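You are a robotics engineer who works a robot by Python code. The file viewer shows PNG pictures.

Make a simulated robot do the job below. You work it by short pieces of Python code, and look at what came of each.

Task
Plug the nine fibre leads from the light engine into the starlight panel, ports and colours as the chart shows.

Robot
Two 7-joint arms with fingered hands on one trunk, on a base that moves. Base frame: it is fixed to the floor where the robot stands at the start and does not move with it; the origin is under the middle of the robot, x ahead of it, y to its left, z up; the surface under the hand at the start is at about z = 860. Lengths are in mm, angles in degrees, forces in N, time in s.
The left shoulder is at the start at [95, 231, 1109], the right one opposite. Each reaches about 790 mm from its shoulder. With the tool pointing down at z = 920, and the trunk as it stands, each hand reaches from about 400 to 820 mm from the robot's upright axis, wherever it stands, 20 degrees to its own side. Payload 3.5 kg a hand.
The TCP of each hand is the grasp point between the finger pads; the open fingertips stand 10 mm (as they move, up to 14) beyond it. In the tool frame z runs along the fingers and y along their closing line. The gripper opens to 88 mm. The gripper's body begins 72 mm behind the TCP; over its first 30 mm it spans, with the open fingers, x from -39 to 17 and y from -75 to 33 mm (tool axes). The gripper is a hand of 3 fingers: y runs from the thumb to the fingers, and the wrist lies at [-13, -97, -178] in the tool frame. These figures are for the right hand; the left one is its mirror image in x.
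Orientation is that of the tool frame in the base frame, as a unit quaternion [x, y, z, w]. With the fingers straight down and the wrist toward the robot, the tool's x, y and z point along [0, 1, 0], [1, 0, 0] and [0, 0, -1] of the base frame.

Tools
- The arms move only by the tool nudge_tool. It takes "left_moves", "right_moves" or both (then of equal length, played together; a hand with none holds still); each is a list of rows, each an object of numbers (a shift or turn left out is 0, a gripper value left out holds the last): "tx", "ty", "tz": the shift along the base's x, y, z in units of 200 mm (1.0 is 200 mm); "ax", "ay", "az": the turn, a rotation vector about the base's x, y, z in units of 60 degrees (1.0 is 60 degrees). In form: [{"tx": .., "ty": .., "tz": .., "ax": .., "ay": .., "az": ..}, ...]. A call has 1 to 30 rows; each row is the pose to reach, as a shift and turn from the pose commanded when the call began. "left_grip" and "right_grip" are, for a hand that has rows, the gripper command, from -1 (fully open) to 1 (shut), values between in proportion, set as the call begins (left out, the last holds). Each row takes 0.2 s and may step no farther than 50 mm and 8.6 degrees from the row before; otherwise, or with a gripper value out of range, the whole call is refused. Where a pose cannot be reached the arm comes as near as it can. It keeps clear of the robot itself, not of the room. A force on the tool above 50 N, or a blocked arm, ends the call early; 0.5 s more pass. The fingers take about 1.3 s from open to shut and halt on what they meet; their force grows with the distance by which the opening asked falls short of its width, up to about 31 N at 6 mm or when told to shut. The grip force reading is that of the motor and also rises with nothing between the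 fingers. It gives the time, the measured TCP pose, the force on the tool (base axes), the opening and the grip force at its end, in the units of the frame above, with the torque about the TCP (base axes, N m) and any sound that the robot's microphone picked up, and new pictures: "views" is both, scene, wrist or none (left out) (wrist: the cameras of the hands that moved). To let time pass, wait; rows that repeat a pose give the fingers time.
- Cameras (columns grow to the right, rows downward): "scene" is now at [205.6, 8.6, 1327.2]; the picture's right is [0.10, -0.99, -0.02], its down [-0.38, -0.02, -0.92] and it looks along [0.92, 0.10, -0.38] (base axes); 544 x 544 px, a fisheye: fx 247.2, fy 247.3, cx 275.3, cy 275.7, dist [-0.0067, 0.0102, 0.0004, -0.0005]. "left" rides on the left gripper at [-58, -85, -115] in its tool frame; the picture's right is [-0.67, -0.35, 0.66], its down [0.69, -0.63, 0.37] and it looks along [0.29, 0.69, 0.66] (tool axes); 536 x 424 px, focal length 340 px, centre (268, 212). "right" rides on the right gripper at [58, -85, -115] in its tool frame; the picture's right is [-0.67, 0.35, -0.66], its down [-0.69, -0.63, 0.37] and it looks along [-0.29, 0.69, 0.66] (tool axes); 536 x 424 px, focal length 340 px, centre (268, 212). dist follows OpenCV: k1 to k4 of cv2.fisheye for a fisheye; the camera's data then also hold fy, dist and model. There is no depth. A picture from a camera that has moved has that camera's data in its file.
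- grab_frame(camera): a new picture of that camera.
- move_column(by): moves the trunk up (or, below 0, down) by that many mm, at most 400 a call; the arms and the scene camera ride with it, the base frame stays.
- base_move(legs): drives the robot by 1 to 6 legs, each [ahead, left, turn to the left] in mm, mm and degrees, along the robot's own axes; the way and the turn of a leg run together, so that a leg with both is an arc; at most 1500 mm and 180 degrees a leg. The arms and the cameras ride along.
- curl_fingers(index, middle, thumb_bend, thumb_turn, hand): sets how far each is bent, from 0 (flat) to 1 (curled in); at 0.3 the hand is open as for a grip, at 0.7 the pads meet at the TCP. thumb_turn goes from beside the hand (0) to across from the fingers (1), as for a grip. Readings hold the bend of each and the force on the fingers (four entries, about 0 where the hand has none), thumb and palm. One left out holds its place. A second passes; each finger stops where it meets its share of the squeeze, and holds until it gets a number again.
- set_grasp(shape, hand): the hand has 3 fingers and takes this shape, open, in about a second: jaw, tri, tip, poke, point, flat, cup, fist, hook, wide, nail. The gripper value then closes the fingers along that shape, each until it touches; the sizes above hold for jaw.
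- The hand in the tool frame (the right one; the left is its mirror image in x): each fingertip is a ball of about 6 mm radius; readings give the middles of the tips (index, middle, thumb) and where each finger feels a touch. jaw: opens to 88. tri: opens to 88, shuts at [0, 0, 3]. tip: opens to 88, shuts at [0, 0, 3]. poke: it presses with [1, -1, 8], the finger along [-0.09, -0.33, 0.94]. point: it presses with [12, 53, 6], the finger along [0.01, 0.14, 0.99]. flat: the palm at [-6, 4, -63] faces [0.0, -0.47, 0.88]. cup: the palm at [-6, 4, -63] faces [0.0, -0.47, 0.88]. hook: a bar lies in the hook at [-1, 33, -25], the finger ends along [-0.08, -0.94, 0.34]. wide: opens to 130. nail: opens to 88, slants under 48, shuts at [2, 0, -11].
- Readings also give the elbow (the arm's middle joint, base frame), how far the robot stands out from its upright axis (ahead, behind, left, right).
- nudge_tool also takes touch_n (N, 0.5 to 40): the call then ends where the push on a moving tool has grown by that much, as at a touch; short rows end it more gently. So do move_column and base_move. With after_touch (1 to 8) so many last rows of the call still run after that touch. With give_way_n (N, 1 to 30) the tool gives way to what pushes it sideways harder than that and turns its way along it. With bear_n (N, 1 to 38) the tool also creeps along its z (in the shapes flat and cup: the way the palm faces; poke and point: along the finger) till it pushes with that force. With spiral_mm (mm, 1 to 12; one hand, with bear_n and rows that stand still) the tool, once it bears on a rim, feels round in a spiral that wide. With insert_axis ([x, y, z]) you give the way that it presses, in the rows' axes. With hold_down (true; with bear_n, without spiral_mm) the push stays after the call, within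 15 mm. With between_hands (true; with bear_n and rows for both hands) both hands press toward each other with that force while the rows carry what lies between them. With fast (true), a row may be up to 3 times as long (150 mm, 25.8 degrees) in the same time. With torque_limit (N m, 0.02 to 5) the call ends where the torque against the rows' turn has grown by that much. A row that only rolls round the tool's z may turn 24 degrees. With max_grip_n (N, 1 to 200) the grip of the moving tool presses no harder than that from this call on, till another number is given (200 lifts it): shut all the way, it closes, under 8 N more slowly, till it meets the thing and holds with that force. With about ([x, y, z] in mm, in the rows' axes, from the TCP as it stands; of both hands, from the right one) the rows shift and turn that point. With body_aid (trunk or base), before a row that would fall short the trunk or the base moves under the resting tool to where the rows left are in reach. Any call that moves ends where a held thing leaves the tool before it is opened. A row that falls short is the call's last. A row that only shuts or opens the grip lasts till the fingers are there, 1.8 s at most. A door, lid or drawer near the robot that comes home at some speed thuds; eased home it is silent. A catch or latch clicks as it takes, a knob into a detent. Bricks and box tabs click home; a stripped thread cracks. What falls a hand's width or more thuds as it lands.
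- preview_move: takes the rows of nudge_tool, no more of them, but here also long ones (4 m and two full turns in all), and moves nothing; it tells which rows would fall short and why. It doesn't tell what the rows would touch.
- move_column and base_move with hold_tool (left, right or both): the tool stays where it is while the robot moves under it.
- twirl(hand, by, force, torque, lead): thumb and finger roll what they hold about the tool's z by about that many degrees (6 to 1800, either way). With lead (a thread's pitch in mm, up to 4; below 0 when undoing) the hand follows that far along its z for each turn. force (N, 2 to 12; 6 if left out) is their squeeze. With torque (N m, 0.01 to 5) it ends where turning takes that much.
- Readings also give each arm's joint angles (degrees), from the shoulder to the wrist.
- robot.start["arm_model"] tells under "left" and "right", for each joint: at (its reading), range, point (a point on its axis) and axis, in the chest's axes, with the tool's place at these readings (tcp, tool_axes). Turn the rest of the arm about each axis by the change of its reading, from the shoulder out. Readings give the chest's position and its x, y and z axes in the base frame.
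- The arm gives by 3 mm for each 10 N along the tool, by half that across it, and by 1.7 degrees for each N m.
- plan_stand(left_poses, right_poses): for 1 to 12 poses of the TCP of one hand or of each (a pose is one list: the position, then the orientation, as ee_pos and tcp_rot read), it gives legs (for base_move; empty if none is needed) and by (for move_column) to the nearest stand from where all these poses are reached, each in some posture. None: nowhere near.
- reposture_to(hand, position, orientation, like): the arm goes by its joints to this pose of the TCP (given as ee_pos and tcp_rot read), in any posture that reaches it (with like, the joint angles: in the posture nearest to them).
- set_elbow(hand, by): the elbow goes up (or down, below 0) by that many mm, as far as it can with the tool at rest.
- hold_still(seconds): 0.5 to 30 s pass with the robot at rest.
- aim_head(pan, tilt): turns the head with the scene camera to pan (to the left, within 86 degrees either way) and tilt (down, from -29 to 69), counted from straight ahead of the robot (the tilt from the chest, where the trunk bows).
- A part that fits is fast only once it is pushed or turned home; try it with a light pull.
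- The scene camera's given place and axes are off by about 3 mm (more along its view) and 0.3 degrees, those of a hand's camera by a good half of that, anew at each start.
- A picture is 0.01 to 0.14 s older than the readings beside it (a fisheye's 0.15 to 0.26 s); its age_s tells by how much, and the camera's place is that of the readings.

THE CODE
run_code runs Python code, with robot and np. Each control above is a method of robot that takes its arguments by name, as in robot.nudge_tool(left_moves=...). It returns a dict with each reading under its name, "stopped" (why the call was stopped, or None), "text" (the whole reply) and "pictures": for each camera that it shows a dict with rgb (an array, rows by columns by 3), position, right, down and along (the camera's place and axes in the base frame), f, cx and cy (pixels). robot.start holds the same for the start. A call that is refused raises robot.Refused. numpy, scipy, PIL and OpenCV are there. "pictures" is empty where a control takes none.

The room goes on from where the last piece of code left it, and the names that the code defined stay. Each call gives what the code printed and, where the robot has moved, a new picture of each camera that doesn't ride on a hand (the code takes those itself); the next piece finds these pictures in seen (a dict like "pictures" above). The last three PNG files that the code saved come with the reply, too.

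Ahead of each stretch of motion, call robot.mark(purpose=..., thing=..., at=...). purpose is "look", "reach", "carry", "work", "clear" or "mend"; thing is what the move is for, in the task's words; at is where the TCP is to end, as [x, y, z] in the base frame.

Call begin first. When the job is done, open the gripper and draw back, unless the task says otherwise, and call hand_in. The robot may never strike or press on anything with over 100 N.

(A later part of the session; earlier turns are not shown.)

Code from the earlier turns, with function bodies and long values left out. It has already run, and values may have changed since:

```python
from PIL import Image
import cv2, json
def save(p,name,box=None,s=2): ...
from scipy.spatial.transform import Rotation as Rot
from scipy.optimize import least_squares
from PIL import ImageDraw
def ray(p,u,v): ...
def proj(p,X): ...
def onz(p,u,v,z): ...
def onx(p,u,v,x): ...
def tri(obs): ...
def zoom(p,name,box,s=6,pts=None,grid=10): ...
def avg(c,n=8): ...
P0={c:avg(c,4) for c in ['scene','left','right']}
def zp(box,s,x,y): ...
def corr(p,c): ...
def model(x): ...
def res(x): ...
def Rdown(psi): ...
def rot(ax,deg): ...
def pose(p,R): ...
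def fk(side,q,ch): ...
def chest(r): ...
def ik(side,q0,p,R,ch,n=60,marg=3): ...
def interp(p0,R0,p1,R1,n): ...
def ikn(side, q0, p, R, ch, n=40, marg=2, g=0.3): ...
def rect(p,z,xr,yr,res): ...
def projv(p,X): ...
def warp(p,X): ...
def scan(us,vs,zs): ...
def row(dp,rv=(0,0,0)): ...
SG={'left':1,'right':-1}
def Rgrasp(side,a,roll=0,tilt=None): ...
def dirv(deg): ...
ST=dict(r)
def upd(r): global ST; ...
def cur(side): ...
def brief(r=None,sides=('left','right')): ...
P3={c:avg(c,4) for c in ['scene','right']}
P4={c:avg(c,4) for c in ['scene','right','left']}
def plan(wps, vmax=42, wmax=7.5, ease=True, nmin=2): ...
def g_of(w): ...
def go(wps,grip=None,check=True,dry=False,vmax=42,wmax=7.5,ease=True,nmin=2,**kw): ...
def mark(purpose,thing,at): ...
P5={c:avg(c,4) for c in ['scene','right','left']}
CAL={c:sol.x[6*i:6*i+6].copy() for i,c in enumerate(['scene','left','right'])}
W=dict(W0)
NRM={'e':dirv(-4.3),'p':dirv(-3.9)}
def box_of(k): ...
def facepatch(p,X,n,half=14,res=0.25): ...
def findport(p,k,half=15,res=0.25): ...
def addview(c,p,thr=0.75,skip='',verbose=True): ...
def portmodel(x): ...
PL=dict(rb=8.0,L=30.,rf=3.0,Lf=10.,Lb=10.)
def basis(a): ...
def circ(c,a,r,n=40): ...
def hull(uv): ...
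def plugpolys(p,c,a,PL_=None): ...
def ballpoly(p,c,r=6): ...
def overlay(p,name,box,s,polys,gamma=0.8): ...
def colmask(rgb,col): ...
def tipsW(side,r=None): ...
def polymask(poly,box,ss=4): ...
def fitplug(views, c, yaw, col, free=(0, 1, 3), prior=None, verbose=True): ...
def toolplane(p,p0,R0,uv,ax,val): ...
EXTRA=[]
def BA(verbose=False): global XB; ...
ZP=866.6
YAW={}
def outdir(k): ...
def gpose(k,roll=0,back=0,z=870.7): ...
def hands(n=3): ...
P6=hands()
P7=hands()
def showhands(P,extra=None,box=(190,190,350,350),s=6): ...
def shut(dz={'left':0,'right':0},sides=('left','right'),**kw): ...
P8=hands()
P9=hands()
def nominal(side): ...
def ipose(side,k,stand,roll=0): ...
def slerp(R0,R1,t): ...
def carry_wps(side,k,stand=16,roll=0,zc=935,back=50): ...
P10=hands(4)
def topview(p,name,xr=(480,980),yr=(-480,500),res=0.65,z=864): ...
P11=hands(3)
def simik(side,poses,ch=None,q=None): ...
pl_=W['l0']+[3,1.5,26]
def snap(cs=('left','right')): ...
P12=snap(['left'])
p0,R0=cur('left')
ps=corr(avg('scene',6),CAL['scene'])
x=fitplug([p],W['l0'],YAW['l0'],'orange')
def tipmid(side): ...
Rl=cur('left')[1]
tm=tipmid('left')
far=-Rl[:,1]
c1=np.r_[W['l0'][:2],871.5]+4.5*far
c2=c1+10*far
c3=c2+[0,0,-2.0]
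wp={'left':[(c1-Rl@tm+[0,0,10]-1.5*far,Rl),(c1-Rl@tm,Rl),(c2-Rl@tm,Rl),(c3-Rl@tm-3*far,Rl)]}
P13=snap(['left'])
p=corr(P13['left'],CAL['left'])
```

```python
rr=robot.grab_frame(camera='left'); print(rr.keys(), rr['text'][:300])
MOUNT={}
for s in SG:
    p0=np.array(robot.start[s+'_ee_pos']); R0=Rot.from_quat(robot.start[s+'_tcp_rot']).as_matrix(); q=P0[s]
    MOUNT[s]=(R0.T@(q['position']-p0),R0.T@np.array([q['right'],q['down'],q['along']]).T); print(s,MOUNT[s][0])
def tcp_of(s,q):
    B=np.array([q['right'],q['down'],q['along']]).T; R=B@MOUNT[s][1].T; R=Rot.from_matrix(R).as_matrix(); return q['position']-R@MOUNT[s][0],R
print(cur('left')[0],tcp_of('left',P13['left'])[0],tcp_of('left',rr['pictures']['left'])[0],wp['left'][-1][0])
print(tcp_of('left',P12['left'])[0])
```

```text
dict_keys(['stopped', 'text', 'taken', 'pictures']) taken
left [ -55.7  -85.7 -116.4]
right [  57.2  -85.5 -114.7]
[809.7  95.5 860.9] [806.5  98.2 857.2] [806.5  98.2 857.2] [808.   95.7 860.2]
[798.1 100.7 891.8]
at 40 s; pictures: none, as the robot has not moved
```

```python
EE={'left':[(P0,robot.start['left_ee_pos']),(P4,[745.2,106.1,1194.1]),(P5,[872.1,353.7,952.2]),(P6,[910.8,354.7,883.4]),(P7,[906.3,353.5,870.5]),(P8,[905.3,355.2,870.7]),(P9,[881.3,345.0,903.9]),(P10,[871.5,95.9,916.1]),(P11,[874.2,96.4,913.5]),(P12,[798.8,98.2,892.9]),(P13,[809.7,95.5,860.9])],
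'right':[(P0,robot.start['right_ee_pos']),(P3,[559.0,-420.3,1029.2]),(P4,[781.5,-427.3,1029.9]),(P5,[826.1,-412.3,954.3]),(P6,[863.1,-422.1,881.6]),(P7,[855.4,-420.9,871.2]),(P8,[855.2,-420.4,871.4]),(P9,[830.9,-412.9,905.1]),(P10,[855.5,-267.7,915.8]),(P11,[857.3,-268,915.8])]}
for s in SG:
    ms=[]
    for Pn,e in EE[s]:
        q=Pn[s]; R=tcp_of(s,q)[1]; m=R.T@(q['position']-e); ms.append(m); print(s,q['position'],m,q['age_s'])
    print(np.mean(ms,0),np.std(ms,0))
    with np.printoptions(precision=3): print(MOUNT[s][1].T)
```

```text
left [ 398.4   54.7 1309.3] [ -55.7  -85.7 -116.4] 0.05
left [ 655.8   55.8 1309.2] [ -56.6  -86.1 -114.7] 0.034
left [ 759.1  276.3 1024.4] [ -56.1  -85.6 -116.2] 0.044
left [806.6 274.8 966.1] [ -57.3  -85.4 -116.2] 0.026
left [815.6 274.5 966.7] [ -55.8  -84.9 -115.8] 0.019
left [814.5 275.8 966.6] [ -56.1  -85.4 -115.3] 0.05
left [789.2 266.4 999.3] [ -56.1  -86.5 -114.6] 0.032
left [ 793.1  187.6 1011.4] [ -55.9  -86.6 -114.1] 0.026
left [ 793.5  187.2 1009.8] [ -57.7  -85.7 -115.6] 0.039
left [862.6 215.1 973.9] [ -58.5  -85.5 -116.5] 0.044
left [870.9 212.7 939.2] [ -60.3  -83.1 -114.3] 0.041
[ -56.9  -85.5 -115.4] [1.4 0.9 0.8]
[[-0.669 -0.348  0.657]
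 [ 0.686 -0.628  0.367]
 [ 0.284  0.697  0.659]]
right [ 372.2 -225.3 1344.8] [  57.2  -85.5 -114.7] 0.035
right [ 451.9 -335.  1100.9] [  56.7  -85.6 -115.5] 0.026
right [ 681.8 -334.9 1101.3] [  56.8  -84.8 -114.7] 0.02
right [ 727.1 -318.  1024.2] [  58.7  -84.6 -113.9] 0.029
right [ 760.3 -330.2  952.5] [  58.7  -85.4 -115.3] 0.044
right [ 774.3 -329.9  966.2] [  58.2  -85.  -115.2] 0.037
right [ 774.  -329.4  966.5] [  58.2  -85.1 -115.3] 0.036
right [ 748.7 -321.8 1000.2] [  58.2  -86.6 -115. ] 0.017
right [ 763.1 -345.8 1012.1] [  56.9  -86.4 -114.9] 0.045
right [ 763.7 -344.7 1011.3] [  58.5  -85.3 -114.3] 0.047
[  57.8  -85.4 -114.9] [0.8 0.6 0.5]
[[-0.671  0.346 -0.656]
 [-0.685 -0.627  0.37 ]
 [-0.283  0.698  0.658]]
at 40 s; pictures: none, as the robot has not moved
```

```python
Bm=(MOUNT['right'][1]+np.diag([-1,1,1])@MOUNT['left'][1]@np.diag([-1,1,1]))/2
Bm=Rot.from_matrix(Bm).as_matrix()
MOUNT={'right':(np.array([57.7,-85.3,-115.1]),Bm),'left':(np.array([-57.7,-85.3,-115.1]),np.diag([-1,1,1])@Bm@np.diag([-1,1,1]))}
PIC={}
def sync(sides=('left','right')):
    for s in sides: PIC[s]=robot.grab_frame(camera=s)['pictures'][s]
def cur(side): return tcp_of(side,PIC[side])
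def upd(r):
    global ST
    ST=r; sync(); return r
def tipsW(side):
    p,R=cur(side); return p+np.array(ST[side+'_fingertips'])@R.T
def cam(s,q=None): return corr(q or PIC[s],CAL[s])
sync()
tp={'left':np.mean([[-5.3,20.0,2.8],[9.0,19.5,2.6]],0),'right':np.mean([[4.9,19.0,2.9],[-9.4,18.8,3.2]],0)}
E2=[]
for s,q,X,uv,sg in EXTRA:
    p_,R_=tcp_of(s,q); E2.append((s,q,p_+R_@tp[s],uv,1.0))
EXTRA=E2
BA(True); print(cur('left')[0],tipsW('left'))
p=cam('left'); x=fitplug([p],np.r_[802,101,ZP],-85,'orange'); print(x)
overlay(p,'l.png',(170,170,380,380),5,plugpolys(p,x[:3],dirv(x[3]))[:3]+[ballpoly(p,t) for t in tipsW('left')[[0,2]]],0.7)
```

```text
cost 48.3 392
ports [ 940.63  207.24  905.44   -4.83  915.34 -227.03  904.65   -3.95   40.04] 
 sd [0.47 0.35 0.56 0.08 0.39 0.36 0.52 0.07 0.04]
[[-0.67  1.44  0.69  0.15  0.39  0.02]
 [-0.11 -0.2  -0.05 -0.07  0.05 -0.13]
 [ 1.43 -0.   -1.97 -0.05 -0.01 -0.02]] 
 sd [0.47 0.51 0.48 0.06 0.05 0.05]
[[ 0.09  0.11  0.05 -0.02  0.02  0.01]
 [ 0.27  0.08 -0.19 -0.01  0.09  0.02]
 [-0.09  0.24 -0.02 -0.08 -0.02 -0.  ]
 [ 0.07  0.02 -0.07  0.    0.01  0.  ]
 [ 0.03  0.01 -0.09  0.01  0.    0.  ]
 [ 0.09 -0.48 -0.07  0.08  0.01  0.01]
 [-0.12 -0.19  0.52  0.   -0.02 -0.01]
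 [ 0.11  0.08  0.08 -0.01  0.01 -0.  ]
 [-0.15 -0.3   0.18  0.02 -0.04 -0.02]
 [-0.09  0.04 -0.13  0.   -0.01 -0.01]
 [ 0.15  0.15 -0.07 -0.01  0.01 -0.  ]
 [ 0.47 -0.63  0.1   0.02  0.01  0.  ]
 [-0.18  0.53 -0.12 -0.01 -0.01  0.  ]
 [-0.06 -0.07 -0.01  0.   -0.   -0.  ]
 [-0.05  0.3   0.   -0.03 -0.   -0.01]
 [-0.12 -0.34  0.08  0.01 -0.01  0.  ]]
[807.3  97.  859.2] [[787.9  98.5 867.6]
 [808.  108.  898.8]
 [825.9 106.7 869.3]]
[800.4 100.6 866.6 -86.8   6.6  27.2]
at 40 s; pictures: l.png
```

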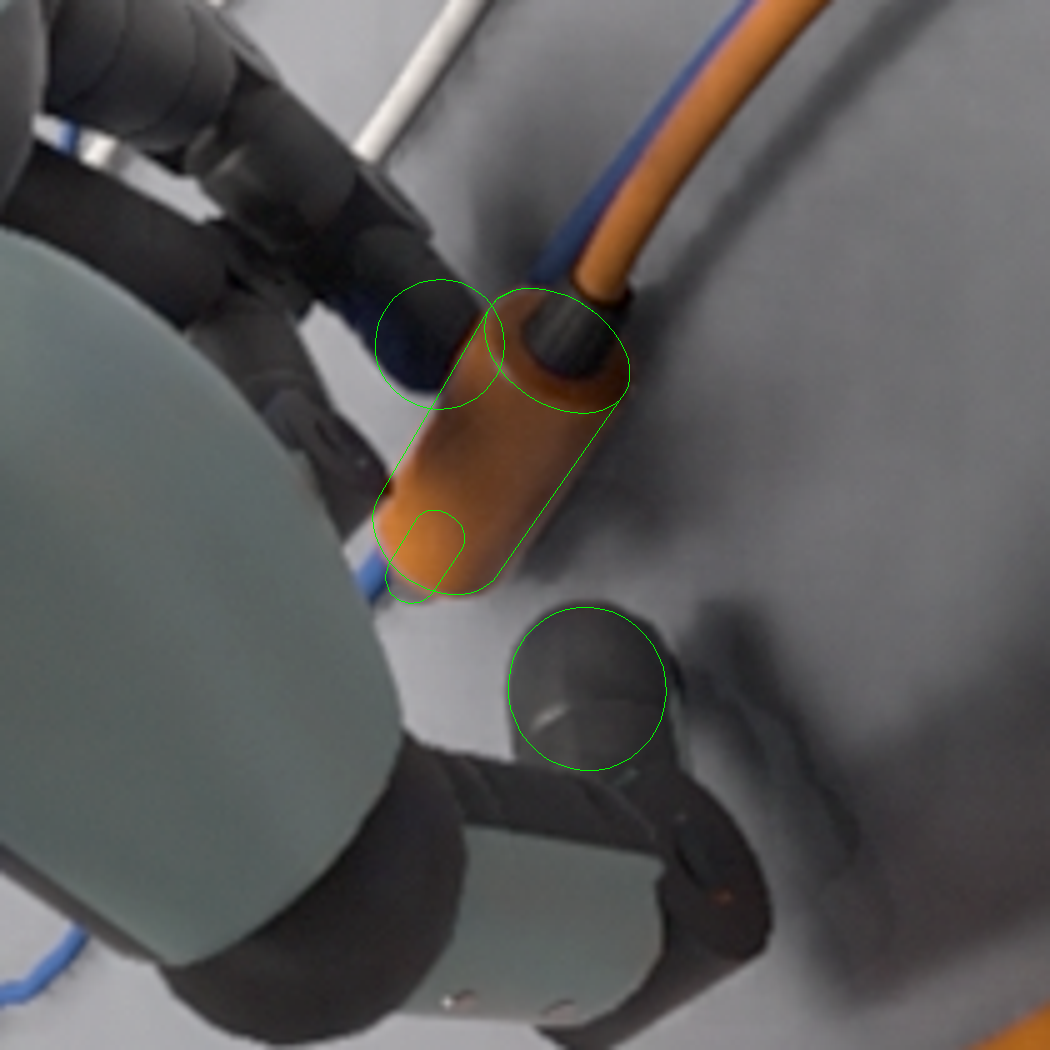

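```python
for xy in [(548,270),(620,165),(700,60),(368,580)]: print(onz(p,*zp((170,170),5,*xy),862))
p12=cam('left',P12['left'])
for xy in [(850,440),(960,330),(685,645)]: print('before',onz(p12,*zp((130,130),4,*xy),862))
print('cable width', [np.linalg.norm(onz(p,*zp((170,170),5,*a),z)-onz(p,*zp((170,170),5,*b),z)) for a,b,z in [((583,255),(630,275),867)]])
```

```text
[788.4 110.6 862. ]
[788.4 125.  862. ]
[789.2 138.5 862. ]
[792.3  61.6 862. ]
before [786.6 110.6 862. ]
before [787.4 132.7 862. ]
before [789.7  64.4 862. ]
cable width [np.float64(7.15138942308729)]
at 40 s; pictures: none, as the robot has not moved
```

```python
p_,R_=cur('left')
go({'left':[(p_+[0,0,3.5],R_),(p_+10*far+[0,-1.5,3.5],R_),(p_+12*far+[0,-1.5,0.5],R_)]},vmax=8,check=False); print(tipsW('left'))
upd(robot.nudge_tool(left_moves=[row([0,0,-2]),row([0,0,-4]),row([0,0,-6])],touch_n=2.5)); brief(sides=['left']); print(tipsW('left'),ST['left_fingertips'])
p=cam('left'); x=fitplug([p],np.r_[812,101,ZP],-85,'orange'); print(x)
overlay(p,'l.png',(170,170,380,380),5,plugpolys(p,x[:3],dirv(x[3]))[:3]+[ballpoly(p,t) for t in tipsW('left')[[0,2]]],0.7)
```

```text
[[799.7  98.4 869.2]
 [821.  108.2 900.5]
 [838.9 106.9 871.1]]
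t 42.0 stopped: stopped in row 3 (left hand): the force on the tool changed by as much as was asked; the commanded pose now lies on the row's line, as far along as the tool got | base [254.1, 34.5, -4.2] chest [294.2, 29.2, 1090.0]
  left [820.2, 97.0, 858.3] F [-0.6, 1.0, -1.1] w 27.0 gf 0.1 q [80.5, 38.5, -55.3, 58.3, 159.1, -123.4, -92.6] elb [653.7, 334.1, 1027.6]
  > left joints allow a turn about the tool's z of: [120.0, -110.0]
  > stopped in row 3 (left hand): the force on the tool changed by as much as was asked; the commanded pose now lies on the row's line, as far along as the tool got
[[798.6  98.4 865.8]
 [819.9 108.2 897.1]
 [837.8 107.  867.7]] [[-1.3, 19.9, -9.7], [7.0, -2.9, -40.4], [-1.0, -20.2, -11.7]]
[811.2 100.7 866.6 -77.4   6.6  27.2]
at 42 s; pictures: scene, l.png
```

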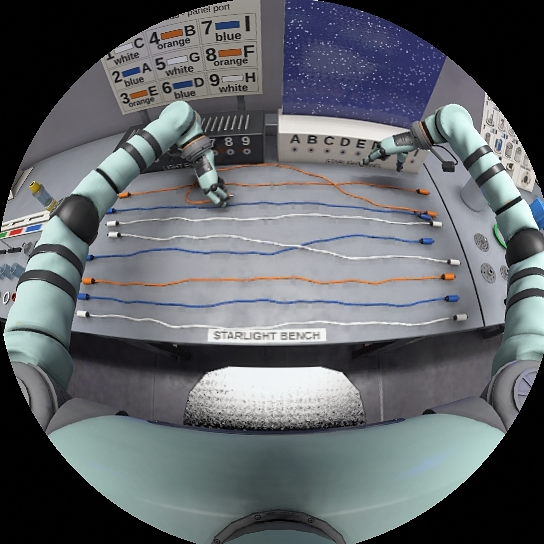

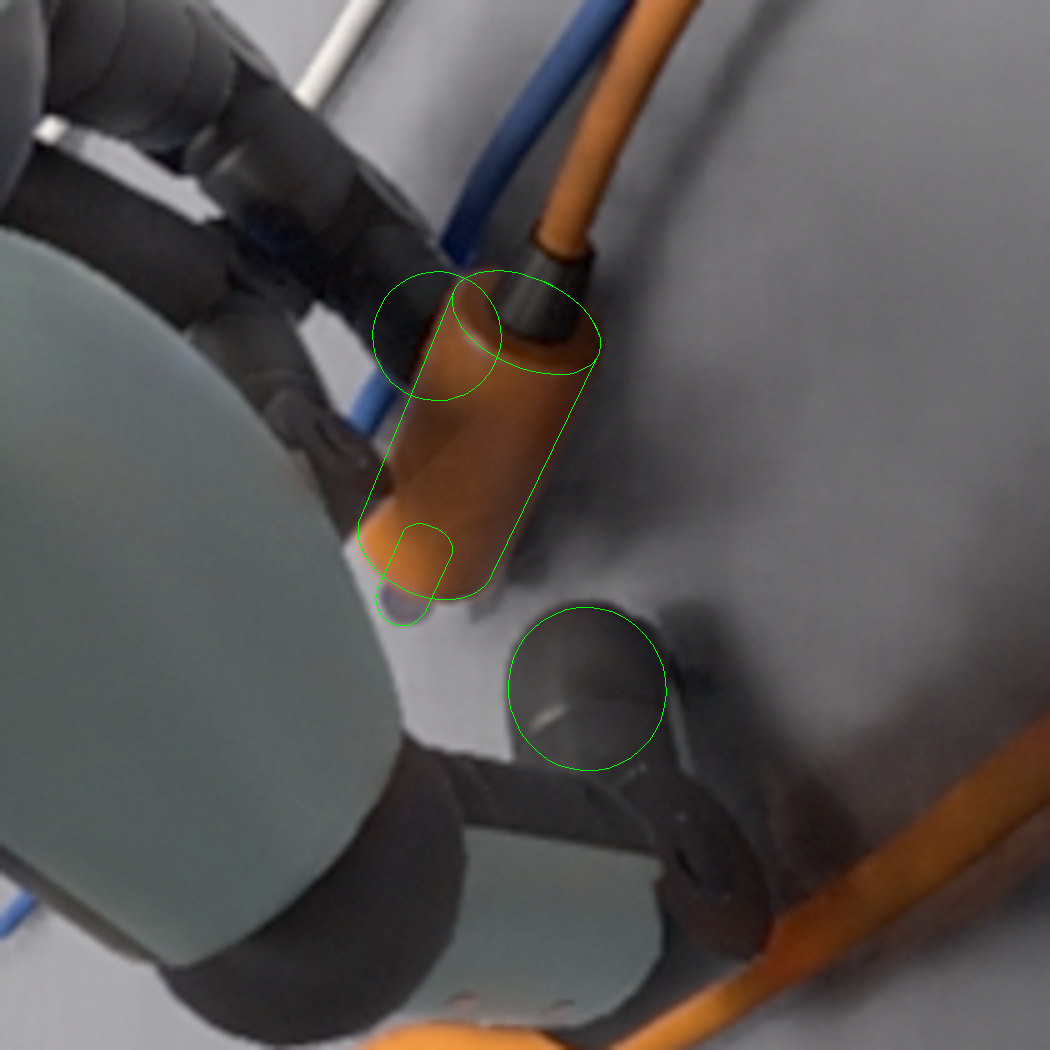

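```python
mark('mend','orange fibre lead, engine end',cur('left')[0])
try:
    upd(robot.nudge_tool(left_moves=[row([0,0,0])]*5,left_grip=1,max_grip_n=8,bear_n=2.5,insert_axis=[0,0,-1]))
except robot.Refused as e:
    print('refused',e); upd(robot.nudge_tool(left_moves=[row([0,0,0])]*5,left_grip=1,max_grip_n=8,bear_n=2.5))
brief(sides=['left']); print(tipsW('left'),ST['left_fingertips'],ST['left_finger forces'])
def crop(s,q=None,box=(200,200,330,340),sc=4):
    if s=='right': box=(536-box[2],box[1],536-box[0],box[3])
    return overlay(q or PIC[s],None,box,sc,[],0.6)
def sheet(ims,name):
    w=sum(i.width for i in ims); o=Image.new('RGB',(w,max(i.height for i in ims))); x=0
    for i in ims: o.paste(i,(x,0)); x+=i.width
    o.save(name)
ims=[crop('left')]
upd(robot.nudge_tool(left_moves=[row([0,0,4]),row([0,0,10])])); brief(sides=['left']); print(tipsW('left'),ST['left_fingertips'],ST['left_finger forces']); ims.append(crop('left'))
upd(robot.hold_still(seconds=2)); brief(sides=['left']); print(ST['left_fingertips'],ST['left_finger forces']); ims.append(crop('left'))
sheet(ims,'l.png')
```

```text
t 44.9 stopped: None | base [254.1, 34.5, -4.2] chest [293.1, 28.6, 1090.6]
  left [819.7, 96.5, 857.4] F [-0.2, -0.4, 3.2] w 8.7 gf 8.0 q [80.4, 38.4, -55.3, 58.3, 159.0, -123.4, -92.6] elb [653.7, 334.1, 1027.6]
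  > left_mean force: [-0.16, -0.21, 2.7]
  > left_touch: [[-4.2, 3.4, -9.3], -, [-2.0, -8.7, -12.6]]
  > right_mean force: [-0.12, -0.07, -0.08]
  > left joints allow a turn about the tool's z of: [120.0, -110.0]
[[810.5 103.6 868.2]
 [818.9 112.  906.1]
 [830.8 106.5 869.5]] [[-3.2, 7.8, -11.4], [6.8, -2.1, -48.6], [-1.5, -12.7, -12.1]] [9.2, 0.0, 0.0, 0.1, 6.7, 0.0]
t 45.8 stopped: None | base [254.1, 34.5, -4.2] chest [293.6, 28.7, 1090.6]
  left [820.1, 97.7, 865.6] F [-0.6, -0.2, 0.0] w 8.1 gf 3.7 q [81.2, 38.8, -55.4, 58.6, 160.0, -124.0, -91.6] elb [654.7, 331.8, 1034.2]
  > left_touch: [[-3.6, 4.8, -9.5], -, [-2.5, -9.5, -10.3]]
  > left joints allow a turn about the tool's z of: [130.0, -110.0]
[[810.9 103.8 874.1]
 [820.4 112.9 912.8]
 [833.1 109.  876.3]] [[-2.6, 9.1, -10.0], [7.2, -2.1, -48.1], [-2.4, -13.7, -12.2]] [3.5, 0.0, 0.0, 0.0, 3.6, 0.1]
t 47.8 stopped: None | base [254.1, 34.5, -4.2] chest [293.7, 29.5, 1090.5]
  left [819.7, 98.2, 866.0] F [0.3, 0.3, 0.3] w 8.6 gf 3.7 q [81.2, 39.0, -55.3, 58.9, 160.1, -123.9, -91.5] elb [655.4, 330.8, 1035.6]
  > left_mean force: [-0.03, 0.11, -0.11]
  > left_touch: [[-2.3, 4.6, -8.7], -, [-1.5, -8.4, -11.1]]
  > right_mean force: [0.2, 0.14, -0.01]
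[[-2.6, 9.1, -10.0], [6.4, -1.6, -45.7], [-2.4, -13.7, -12.2]] [3.5, 0.0, 0.1, 0.0, 3.3, 0.0]
at 48 s; pictures: scene, l.png
```

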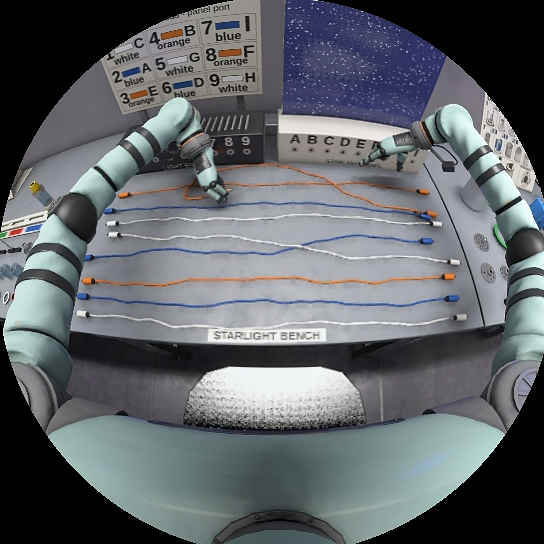

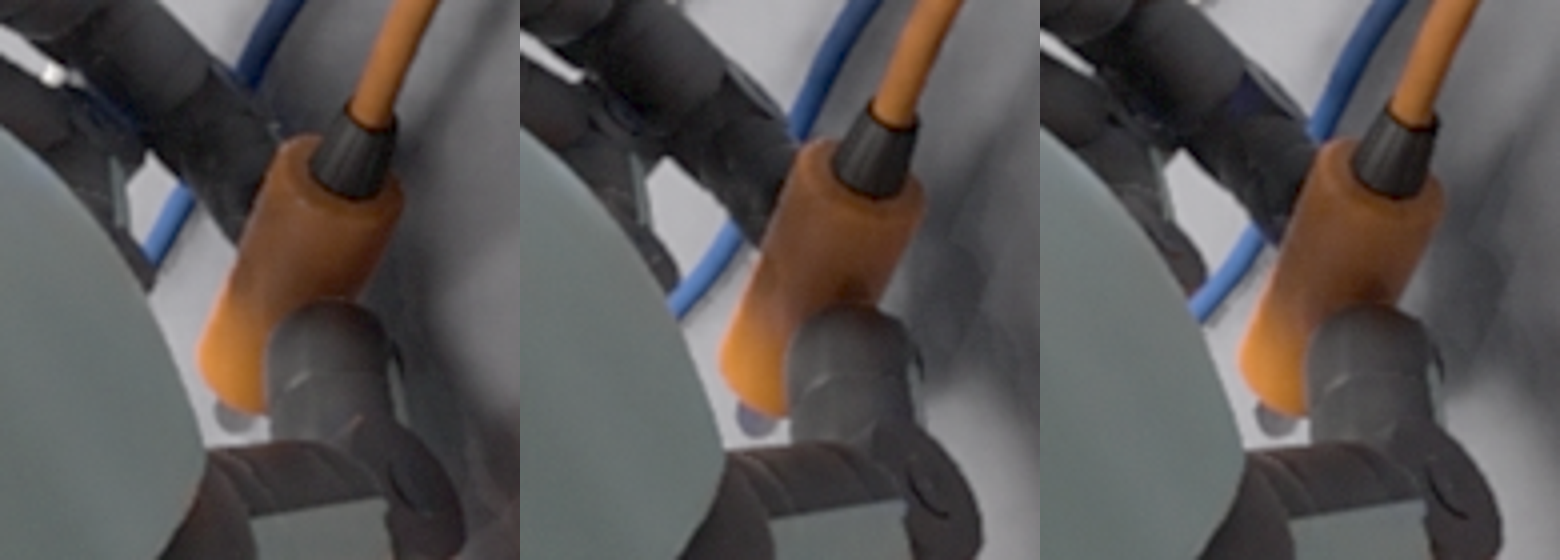

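```python
from scipy.ndimage import map_coordinates
PL.update(rb=6.6,L=27.2,rf=2.5,Lf=10.,Lb=9.,rb0=4.2,rb1=3.0,fil=1.0)
def outline(p,c,a,q=None):
    # returns list of (part, 3D points on the silhouette, 2D outward normals) as local coords (s,r,phi)
    q=q or PL; a,u,v=basis(a); h=q['L']/2; f=q['fil']; rb=q['rb']
    prof={'body':[(-h,rb-f),(-h+.3*f,rb-.3*f),(-h+f,rb),(h-f,rb),(h-.3*f,rb-.3*f),(h,rb-f)],
          'fer':[(h,q['rf'])]+[(h+q['Lf']-q['rf']+q['rf']*np.sin(t),q['rf']*np.cos(t)) for t in np.linspace(0,1.5,6)],
          'boot':[(-h,q['rb0']),(-h-q['Lb'],q['rb1'])]}
    return {k:hull(projv(p,np.vstack([circ(c+a*s,a,r,48) for s,r in pr]))) for k,pr in prof.items()}
def resample(pg,step=1.5):
    pg=np.vstack([pg,pg[:1]]); d=np.r_[0,np.cumsum(np.linalg.norm(np.diff(pg,axis=0),axis=1))]
    t=np.arange(0,d[-1],step); f=lambda t:np.stack([np.interp(t%d[-1],d,pg[:,i]) for i in (0,1)],1)
    x=f(t); tg=f(t+.5)-f(t-.5); n=np.stack([tg[:,1],-tg[:,0]],1); n/=np.linalg.norm(n,axis=1)[:,None]
    if ((x-x.mean(0))*n).sum()<0: n=-n
    return x,n
def sdist(pg,X):  # signed distance to convex polygon (ccw), + outside
    e=np.roll(pg,-1,0)-pg; n=np.stack([e[:,1],-e[:,0]],1); l=np.linalg.norm(n,axis=1); k=l>1e-6; n=n[k]/l[k,None]; g=pg[k]
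    if ((g-g.mean(0))*n).sum()<0: n=-n
    return ((X[:,None,:]-g[None])*n[None]).sum(2).max(1)
def capsule(p,A,B,r1,r2): return hull(np.vstack([ballpoly(p,A,r1),ballpoly(p,B,r2)]))
def thumbocc(side,p):
    p0,R0=tcp_of(side,PIC[side]); t=np.array(ST[side+'_fingertips'][2])
    if ST[side+'_shape']=='nail': ip=t+[0,-18,-7]
    else: ip=t+[0,-9,-17]
    mcp=np.array([-SG[side]*4.,-38,-46]); Wd=lambda v:p0+R0@v
    return [capsule(p,Wd(t),Wd(ip),7,9),capsule(p,Wd(ip),Wd(mcp),9,11)]
def edges(p,c,a,occ,rng_=3.0,parts=('body','fer','boot')):
    O=outline(p,c,a); img=np.sqrt(p['rgb'].astype(np.float32)/255); out=[]
    cb=projv(p,np.array([c-a*(PL['L']/2+PL['Lb']-.5)]))[0]; 
    cab=hull(projv(p,np.vstack([circ(c-a*(PL['L']/2+PL['Lb']),a,2.0),circ(c-a*(PL['L']/2+PL['Lb']+15),a,3)])))
    rear=(c-p['position'])@a>0
    for k in parts:
        x,n=resample(O[k]); ok=np.ones(len(x),bool)
        oth={'body':[O['boot']] if rear else [O['fer']],'fer':[O['body']],'boot':[cab]+([] if rear else [O['body']])}[k]
        for o in oth+list(occ): ok&=sdist(o,x)>1.0
        h,w=img.shape[:2]; ok&=(x[:,0]>4)&(x[:,0]<w-5)&(x[:,1]>4)&(x[:,1]<h-5)
        x,n=x[ok],n[ok]
        if not len(x): continue
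        ts=np.arange(-rng_-.75,rng_+.76,.25); Q=x[:,None,:]+ts[None,:,None]*n[:,None,:]
        I=np.stack([map_coordinates(img[...,i],[Q[...,1],Q[...,0]],order=1) for i in range(3)],-1)
        D=I[:,6:]-I[:,:-6]; Dm=D.mean(2,keepdims=True); G=np.sqrt((Dm[...,0]**2)+4*((D-Dm)**2).mean(2)); tt=ts[3:-3]
        Gw=G*np.exp(-.5*(tt/(rng_*0.9))**2); j=Gw.argmax(1); 
        for i in range(len(x)):
            jj=j[i]
            if 0<jj<len(tt)-1 and G[i,jj]>0.03:
                lo,hi=max(jj-3,0),min(jj+4,len(tt)); wv=np.clip(G[i,lo:hi]-0.7*G[i,jj],0,None)
                out.append((k,x[i]+n[i]*(tt[lo:hi]@wv/wv.sum()),min(G[i,jj]/0.12,1)))
    return out
def fitpose(views,c,a,sig_c=(3,3,3),sig_a=(8,8),frame=np.eye(3),its=(4,2.5,1.5,1.5),sig_px=1.0,cprior=None,aprior=None):
    # views: list of (cam,occluders); sig_c along the columns of frame; sig_a = (yaw,pitch) deg
    c0=np.array(c if cprior is None else cprior,float); a0,u,v=basis(a if aprior is None else aprior)
    un=lambda x:(c0+frame@x[:3],(lambda w:w/np.linalg.norm(w))(a0+u*np.tan(np.radians(x[3]))+v*np.tan(np.radians(x[4]))))
    a=np.asarray(a,float); x=np.r_[frame.T@(np.asarray(c)-c0),np.degrees(np.arctan2(a@u,a@a0)),np.degrees(np.arctan2(a@v,a@a0))]
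    sg=np.r_[sig_c,sig_a]
    for rg in its:
        cc,aa=un(x); E=[edges(p,cc,aa,occ,rg) for p,occ in views]
        def res(x):
            cc,aa=un(x); r=[x/sg]
            for (p,occ),e in zip(views,E):
                O=outline(p,cc,aa)
                for k in O:
                    X=np.array([q[1] for q in e if q[0]==k]); w=np.array([q[2] for q in e if q[0]==k])
                    if len(X): d=sdist(O[k],X); r.append(w*np.sign(d)*np.sqrt(np.log1p((d/0.6)**2))*0.6/sig_px)
            return np.concatenate(r)
        s=least_squares(res,x,diff_step=None,x_scale=1,max_nfev=8,jac=lambda x:np.array([(res(x+e_*.05)-res(x-e_*.05))/.1 for e_ in np.eye(5)]).T); x=s.x
    cc,aa=un(x); return cc,aa,E,s
def ang(a): return np.array([np.degrees(np.arctan2(a[1],a[0])),np.degrees(np.arcsin(a[2]))])
def showfit(p,c,a,E=None,sc=8,half=50,extra=[]):
    uv=proj(p,c); box=(int(uv[0])-half,int(uv[1])-half,int(uv[0])+half,int(uv[1])+half)
    im=overlay(p,None,box,sc,list(outline(p,c,a).values())+extra,0.6); d=ImageDraw.Draw(im)
    for e in (E or []):
        x,y=(e[1][0]-box[0]+.5)*sc,(e[1][1]-box[1]+.5)*sc; d.ellipse([x-1,y-1,x+1,y+1],fill='red')
    return im
p=cam('left'); occ=thumbocc('left',p); p_,R_=cur('left')
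c0=p_+R_@(tipmid('left')+[0,0,0])+[0,0,-2.3]
c,a,E,s=fitpose([(p,occ)],c0,dirv(-78),sig_c=(3,0.4,2),frame=R_)
print(c,ang(a),R_.T@(c-p_),R_.T@a*100,tipmid('left'))
im1=showfit(p,c,a,E[0],extra=occ)
p=cam('left',P11['left']); c2,a2,E2,s=fitpose([(p,[])],np.r_[796.5,97.5,ZP],dirv(-87),sig_c=(5,5,5)); print(c2,ang(a2))
sheet([im1,showfit(p,c2,a2,E2[0],sc=7,half=57)],'l.png')
```

```text
[821.6 106.8 873.2] [-78.   0.] [-3.5 -2.3 -9. ] [90.7 -1.  42.1] [ -2.5  -2.3 -11.1]
[796.5  97.5 866.6] [-87.   0.]
at 48 s; pictures: l.png
```

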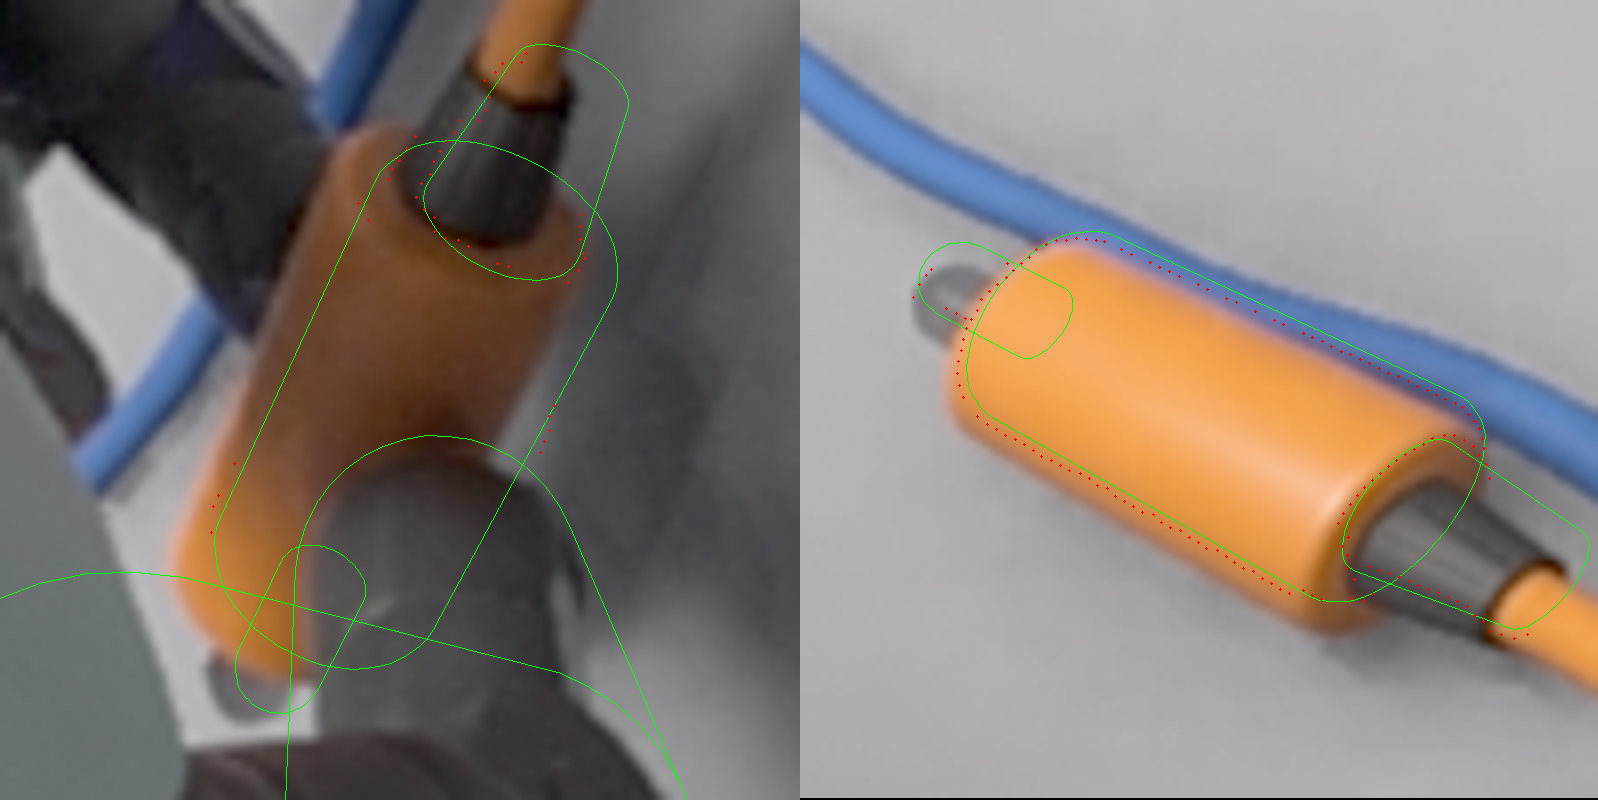

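```python
def thumbocc(side,p):
    p0,R0=tcp_of(side,PIC[side]); t=np.array(ST[side+'_fingertips'][2])
    ip=t+[0,-18,-7] if ST[side+'_shape']=='nail' else t+[0,-9,-17]
    Wd=lambda v:p0+R0@v
    m=lambda P:(np.array(P,float) if side=='left' else np.array([[535-x,y] for x,y in P],float))
    return [capsule(p,Wd(t),Wd(ip),6.3,7),hull(m([(150,200),(200,222),(228,258),(243,295),(246,312),(150,400)])),hull(m([(230,311),(300,307),(300,400),(230,400)]))]
def coarse(p,c,a,occ,R=9):
    O=outline(p,c,a); img=cv2.GaussianBlur(np.sqrt(p['rgb'].astype(np.float32)/255),(0,0),0.8)
    X=[];N=[]
    for k in ('body','boot'):
        x,n=resample(O[k]); ok=sdist(O['boot' if k=='body' else 'fer'],x)>0; X.append(x[ok]); N.append(n[ok])
    X=np.vstack(X);N=np.vstack(N); best=(-1,0,0); h,w=img.shape[:2]
    g=lambda Q:cv2.remap(img,Q[None,:,0].astype(np.float32),Q[None,:,1].astype(np.float32),cv2.INTER_LINEAR)[0]
    for du in range(-R,R+1):
        for dv in range(-R,R+1):
            Y=X+[du,dv]; ok=np.ones(len(Y),bool)
            for o in occ: ok&=sdist(o,Y)>1
            D=g(Y+N*1.2)-g(Y-N*1.2); Dm=D.mean(1,keepdims=True); G=np.sqrt(Dm[:,0]**2+4*((D-Dm)**2).mean(1))
            sc=np.minimum(G,0.12)[ok].sum()/(ok.sum()+20)*np.exp(-.02*(du*du+dv*dv)/R**2)
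            if sc>best[0]: best=(sc,du,dv)
    uv=proj(p,c)+best[1:]; return p['position']+ray(p,*uv)*np.linalg.norm(c-p['position'])
def fitpose(views,c,a,sig_c=(3,3,3),sig_a=(8,8),frame=np.eye(3),its=(4,3,2,1.5,1.5),sig_px=1.5,R=9,shape=(),init=None):
    c0=np.array(c,float); a0,u,v=basis(a)
    def un(x):
        w=a0+u*np.tan(np.radians(x[3]))+v*np.tan(np.radians(x[4])); q=dict(PL)
        for i,k in enumerate(shape): q[k]=PL[k]+x[5+i]
        return c0+frame@x[:3],w/np.linalg.norm(w),q
    x=np.zeros(5+len(shape)); sg=np.r_[sig_c,sig_a,[1.]*len(shape)]
    if init is not None: x[:5]=np.r_[frame.T@(init[0]-c0),np.degrees(np.arctan2(init[1]@u,init[1]@a0)),np.degrees(np.arctan2(init[1]@v,init[1]@a0))]
    if R: x[:3]=frame.T@(coarse(views[0][0],*un(x)[:2],views[0][1],R)-c0)
    for rg in its:
        cc,aa,q=un(x); E=[edges(p,cc,aa,occ,rg) for p,occ in views]
        G=[{k:(np.array([t[1] for t in e if t[0]==k]),np.array([t[2] for t in e if t[0]==k])) for k in ('body','fer','boot')} for e in E]
        def res(x):
            cc,aa,q=un(x); r=[];w=[]
            for (p,occ),g in zip(views,G):
                O=outline(p,cc,aa,q)
                for k in O:
                    if len(g[k][0]): r.append(sdist(O[k],g[k][0])); w.append(g[k][1])
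            return np.concatenate(r),np.concatenate(w)
        for _ in range(2):
            r,w=res(x); J=np.array([(res(x+e_*.05)[0]-r)/.05 for e_ in np.eye(len(x))]).T
            ww=w**2/(1+(r/(rg*0.35))**2)/sig_px**2
            H=J.T@(J*ww[:,None])+np.diag(1/sg**2); x=x-np.linalg.solve(H,J.T@(ww*r)+x/sg**2)
    cc,aa,q=un(x); return cc,aa,E,dict(q=q,sd=np.sqrt(np.diag(np.linalg.inv(H))),rms=np.sqrt((ww*r*r).sum()/ww.sum()),n=len(r))
p=cam('left',P11['left'])
for it in range(2):
    c2,a2,E2,s=fitpose([(p,[])],np.r_[796.5,97.5,ZP],dirv(-87),sig_c=(5,5,.1),sig_a=(8,3),shape=('rb','L','rf','Lf','Lb','rb0','rb1'),sig_px=0.7); PL.update(s['q'])
with np.printoptions(precision=2): print(c2,ang(a2),{k:round(float(v),2) for k,v in PL.items()},s['sd'],s['rms'])
im2=showfit(p,c2,a2,E2[0],sc=7,half=57)
p=cam('left'); occ=thumbocc('left',p); p_,R_=cur('left')
c,a,E,s=fitpose([(p,occ)],c0,dirv(-78),sig_c=(3,0.5,2),frame=R_)
print(c,ang(a),R_.T@(c-p_),R_.T@a*100,tipmid('left'),s['sd'],s['rms'])
sheet([showfit(p,c,a,E[0],extra=occ),im2],'l.png')
```

```text
[797.95  97.6  866.6 ] [-87.09  -4.89] {'rb': 6.84, 'L': 28.51, 'rf': 2.71, 'Lf': 10.07, 'Lb': 8.94, 'rb0': 4.32, 'rb1': 2.77, 'fil': 1.0} [0.03 0.1  0.1  0.13 1.21 0.03 0.41 0.14 0.35 0.73 0.13 0.18] 0.19904679662262217
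[821.4 106.9 875.2] [-74.   -0.1] [ -2.7  -2.  -10.9] [90.4 -8.  42. ] [ -2.5  -2.3 -11.1] [0.3 0.4 0.5 0.9 0.7] 0.3720299420605317
at 48 s; pictures: l.png
```

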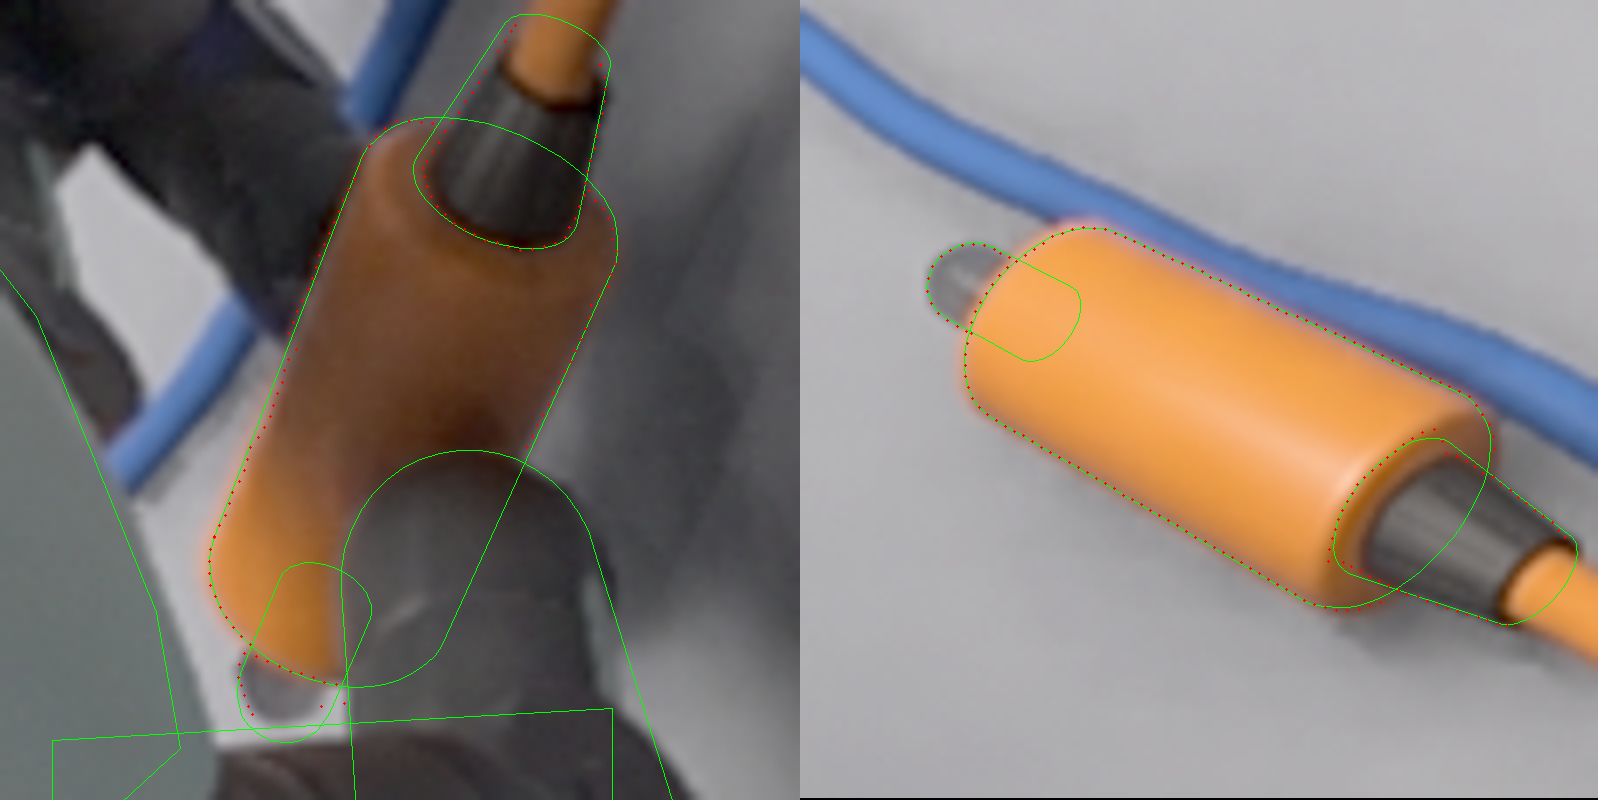

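```python
PL.update(rb=6.6,L=27.2,rf=2.5,Lf=9.5,Lb=8.,rb0=3.7,rb1=2.5,fil=1.0)
cases=[(cam('right',P5['right']),[868.7,-424,ZP],-93),(cam('right',P5['right']),[831.7,-404.5,ZP],-93),(cam('left',P5['left']),[915,359,ZP],86.7),(cam('left',P5['left']),[872.3,379,ZP],86.6),(cam('right',P6['right']),[831.7,-404.5,ZP],-93),(cam('left',P11['left']),[797.5,97.5,ZP],-87),(cam('left',P12['left']),[797,99,ZP],-87)]
SH=('rb','L','rf','Lf','Lb','rb0','rb1')
for it in range(2):
    qs=[];fits=[]
    for p,c_,y_ in cases:
        c2,a2,E2,s=fitpose([(p,[])],c_,dirv(y_),sig_c=(5,5,.1),sig_a=(8,.2),shape=SH,sig_px=0.7,its=(2.5,2,1.5,1.5),R=6); qs.append([s['q'][k] for k in SH]); fits.append((p,c2,a2,E2))
        if it: 
            with np.printoptions(precision=2): print(c2,ang(a2),np.array(qs[-1]),round(s['rms'],2))
    PL.update(zip(SH,np.median(qs,0)))
print({k:round(float(v),2) for k,v in PL.items()})
sheet([showfit(p,c2,a2,E2[0],sc=5,half=52) for p,c2,a2,E2 in fits[4:]],'r.png')
p=cam('left'); occ=thumbocc('left',p); p_,R_=cur('left')
c,a,E,s=fitpose([(p,occ)],c0,dirv(-78),sig_c=(3,0.5,2),frame=R_)
print(c,ang(a),R_.T@(c-p_),R_.T@a*100,tipmid('left'),s['sd'],s['rms'])
sheet([showfit(p,c,a,E[0],extra=occ)],'l.png')
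```

```text
[ 869.89 -423.83  866.6 ] [-93.28  -0.01] [ 6.63 28.34  2.61  9.04  8.04  4.11  2.89] 0.2
[ 833.1  -404.79  866.6 ] [-93.72  -0.01] [ 6.63 27.44  2.68  8.86  7.81  3.88  2.61] 0.25
[915.87 359.94 866.6 ] [87.82 -0.01] [ 6.54 27.95  2.54  8.69  7.93  3.71  2.21] 0.2
[872.79 380.25 866.6 ] [87.95 -0.02] [ 6.57 27.56  2.62  8.57  7.97  3.92  2.57] 0.2
[ 832.96 -404.64  866.6 ] [-93.21  -0.02] [ 6.69 28.53  2.68  8.96  8.03  4.07  2.83] 0.26
[797.94  97.89 866.6 ] [-87.06  -0.04] [ 6.79 28.22  2.66  9.07  7.92  4.02  2.85] 0.21
[796.76  97.58 866.6 ] [-87.2    0.02] [ 6.64 28.58  2.68  8.85  8.02  3.87  2.74] 0.2
{'rb': 6.63, 'L': 28.22, 'rf': 2.66, 'Lf': 8.86, 'Lb': 7.97, 'rb0': 3.92, 'rb1': 2.74, 'fil': 1.0}
[821.5 106.9 875.3] [-74.4   0.8] [ -2.6  -2.2 -11. ] [91.1 -7.4 40.7] [ -2.5  -2.3 -11.1] [0.3 0.4 0.5 0.8 0.6] 0.30535004340105154
at 48 s; pictures: r.png, l.png
```

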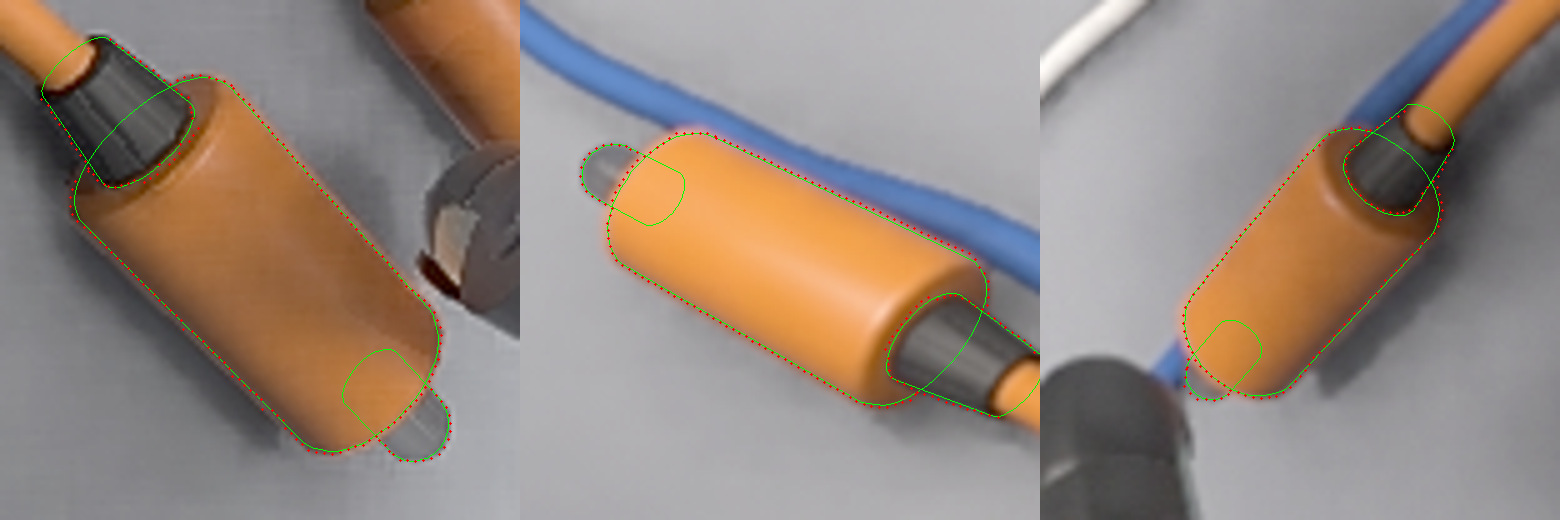

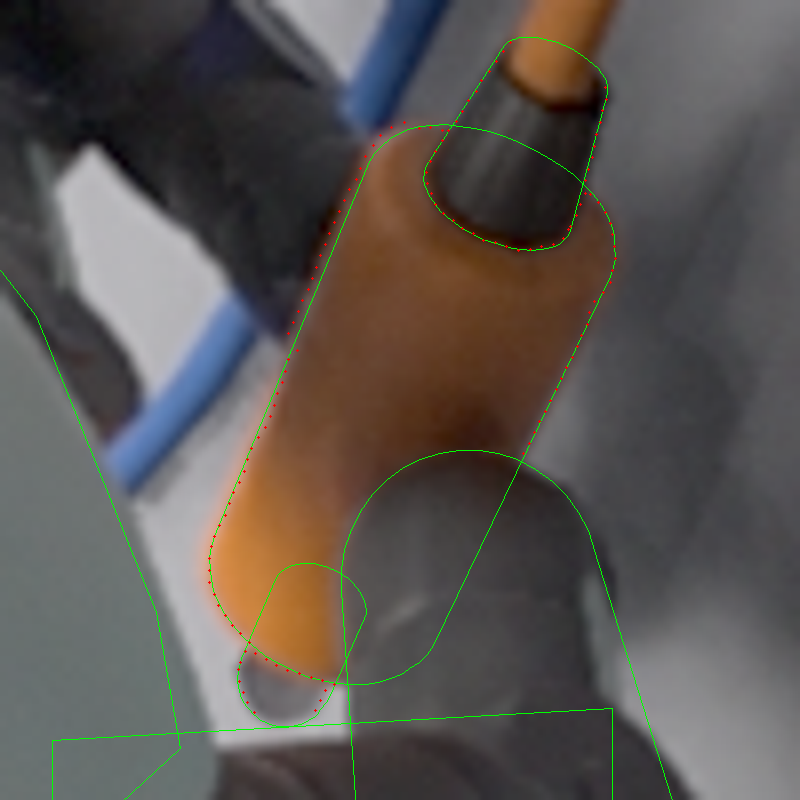

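```python
HELD={'left':(R_.T@(c-p_),R_.T@a)}
def TIPL(): return PL['L']/2+PL['Lf']
def plugpose(side,tip,n,roll=0):
    ct,at=HELD[side]; n=np.asarray(n,float)/np.linalg.norm(n)
    yt=np.array([0,1.,0]); yt=yt-(yt@at)*at; yt/=np.linalg.norm(yt)
    yw=np.cross([0,0,-1.],n)*SG[side]; yw/=np.linalg.norm(yw); dn=np.cross(n,yw)*SG[side]
    c_,s_=np.cos(np.radians(roll)),np.sin(np.radians(roll)); yw=c_*yw-s_*dn
    R=np.array([n,yw,np.cross(n,yw)]).T@np.array([at,yt,np.cross(at,yt)])
    return np.asarray(tip)-R@(ct+at*TIPL()),R
def atport(side,k,stand,roll=0,off=(0,0,0)): n=NRM[box_of(k)]; return plugpose(side,W[k]-n*stand+off,n,roll)
p1,R1=atport('left','8',12); print(p1,R1)
p_,R_=cur('left')
mark('carry','orange fibre lead to engine port 8',p1)
go({'left':[(p_+[4,0,35],slerp(R_,R1,.3)),(p1+[-25,3,6],slerp(R_,R1,.9)),(p1,R1)]},vmax=22,wmax=6); brief(sides=['left']); print(ST['left_fingertips'],ST['left_finger forces'])
def inhand(side,other=False,show=True,**kw):
    p=cam(side); occ=thumbocc(side,p); p_,R_=cur(side); ct,at=HELD[side]
    ct=ct.copy(); ct[1]=0.5*ct[1]+0.5*tipmid(side)[1]
    c,a,E,s=fitpose([(p,occ)],p_+R_@ct,R_@at,sig_c=(3,0.5,2),frame=R_,**kw)
    HELD[side]=(R_.T@(c-p_),R_.T@a); tip=c+a*TIPL()
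    print(side,'in hand',HELD[side][0],HELD[side][1]*100,'tipmid',tipmid(side),'| tip',tip,'dir',ang(a),'rms %.2f n %d'%(s['rms'],s['n']))
    return c,a,E[0]
def portrings(p,k): n=NRM[box_of(k)]; return [projv(p,circ(W[k],n,r)) for r in (3.0,8.2)]
c,a,E=inhand('left')
pr=cam('right')
sheet([showfit(cam('left'),c,a,E,sc=6,half=70,extra=portrings(cam('left'),'8')),showfit(pr,c,a,None,sc=12,half=35,extra=portrings(pr,'8'))],'l.png')
```

```text
[902.1  87.2 896.5] [[ 0.9 -0.2  0.4]
 [-0.1 -1.  -0.1]
 [ 0.4  0.  -0.9]]
t 51.1 stopped: None | base [254.1, 34.5, -4.2] chest [293.3, 29.7, 1091.0]
  left [901.1, 84.0, 894.8] F [0.2, 0.7, -0.1] w 8.4 gf 3.7 q [78.5, 48.8, -54.4, 78.7, 115.1, -66.0, -46.9] elb [637.2, 380.0, 1043.8]
  > left_touch: [[-2.9, 5.3, -10.4], -, [-2.1, -8.9, -11.3]]
  > left joints allow a turn about the tool's z of: [190.0, -200.0]
[[-2.6, 9.1, -10.0], [6.4, -1.6, -45.7], [-2.4, -13.7, -12.2]] [3.4, 0.0, 0.1, 0.0, 3.4, 0.1]
left in hand [ -2.5  -2.3 -11. ] [93.8 -4.9 34.3] tipmid [ -2.5  -2.3 -11.1] | tip [918.5  87.5 908. ] dir [-6.3  4.1] rms 0.33 n 138
at 51 s; pictures: scene, l.png
```

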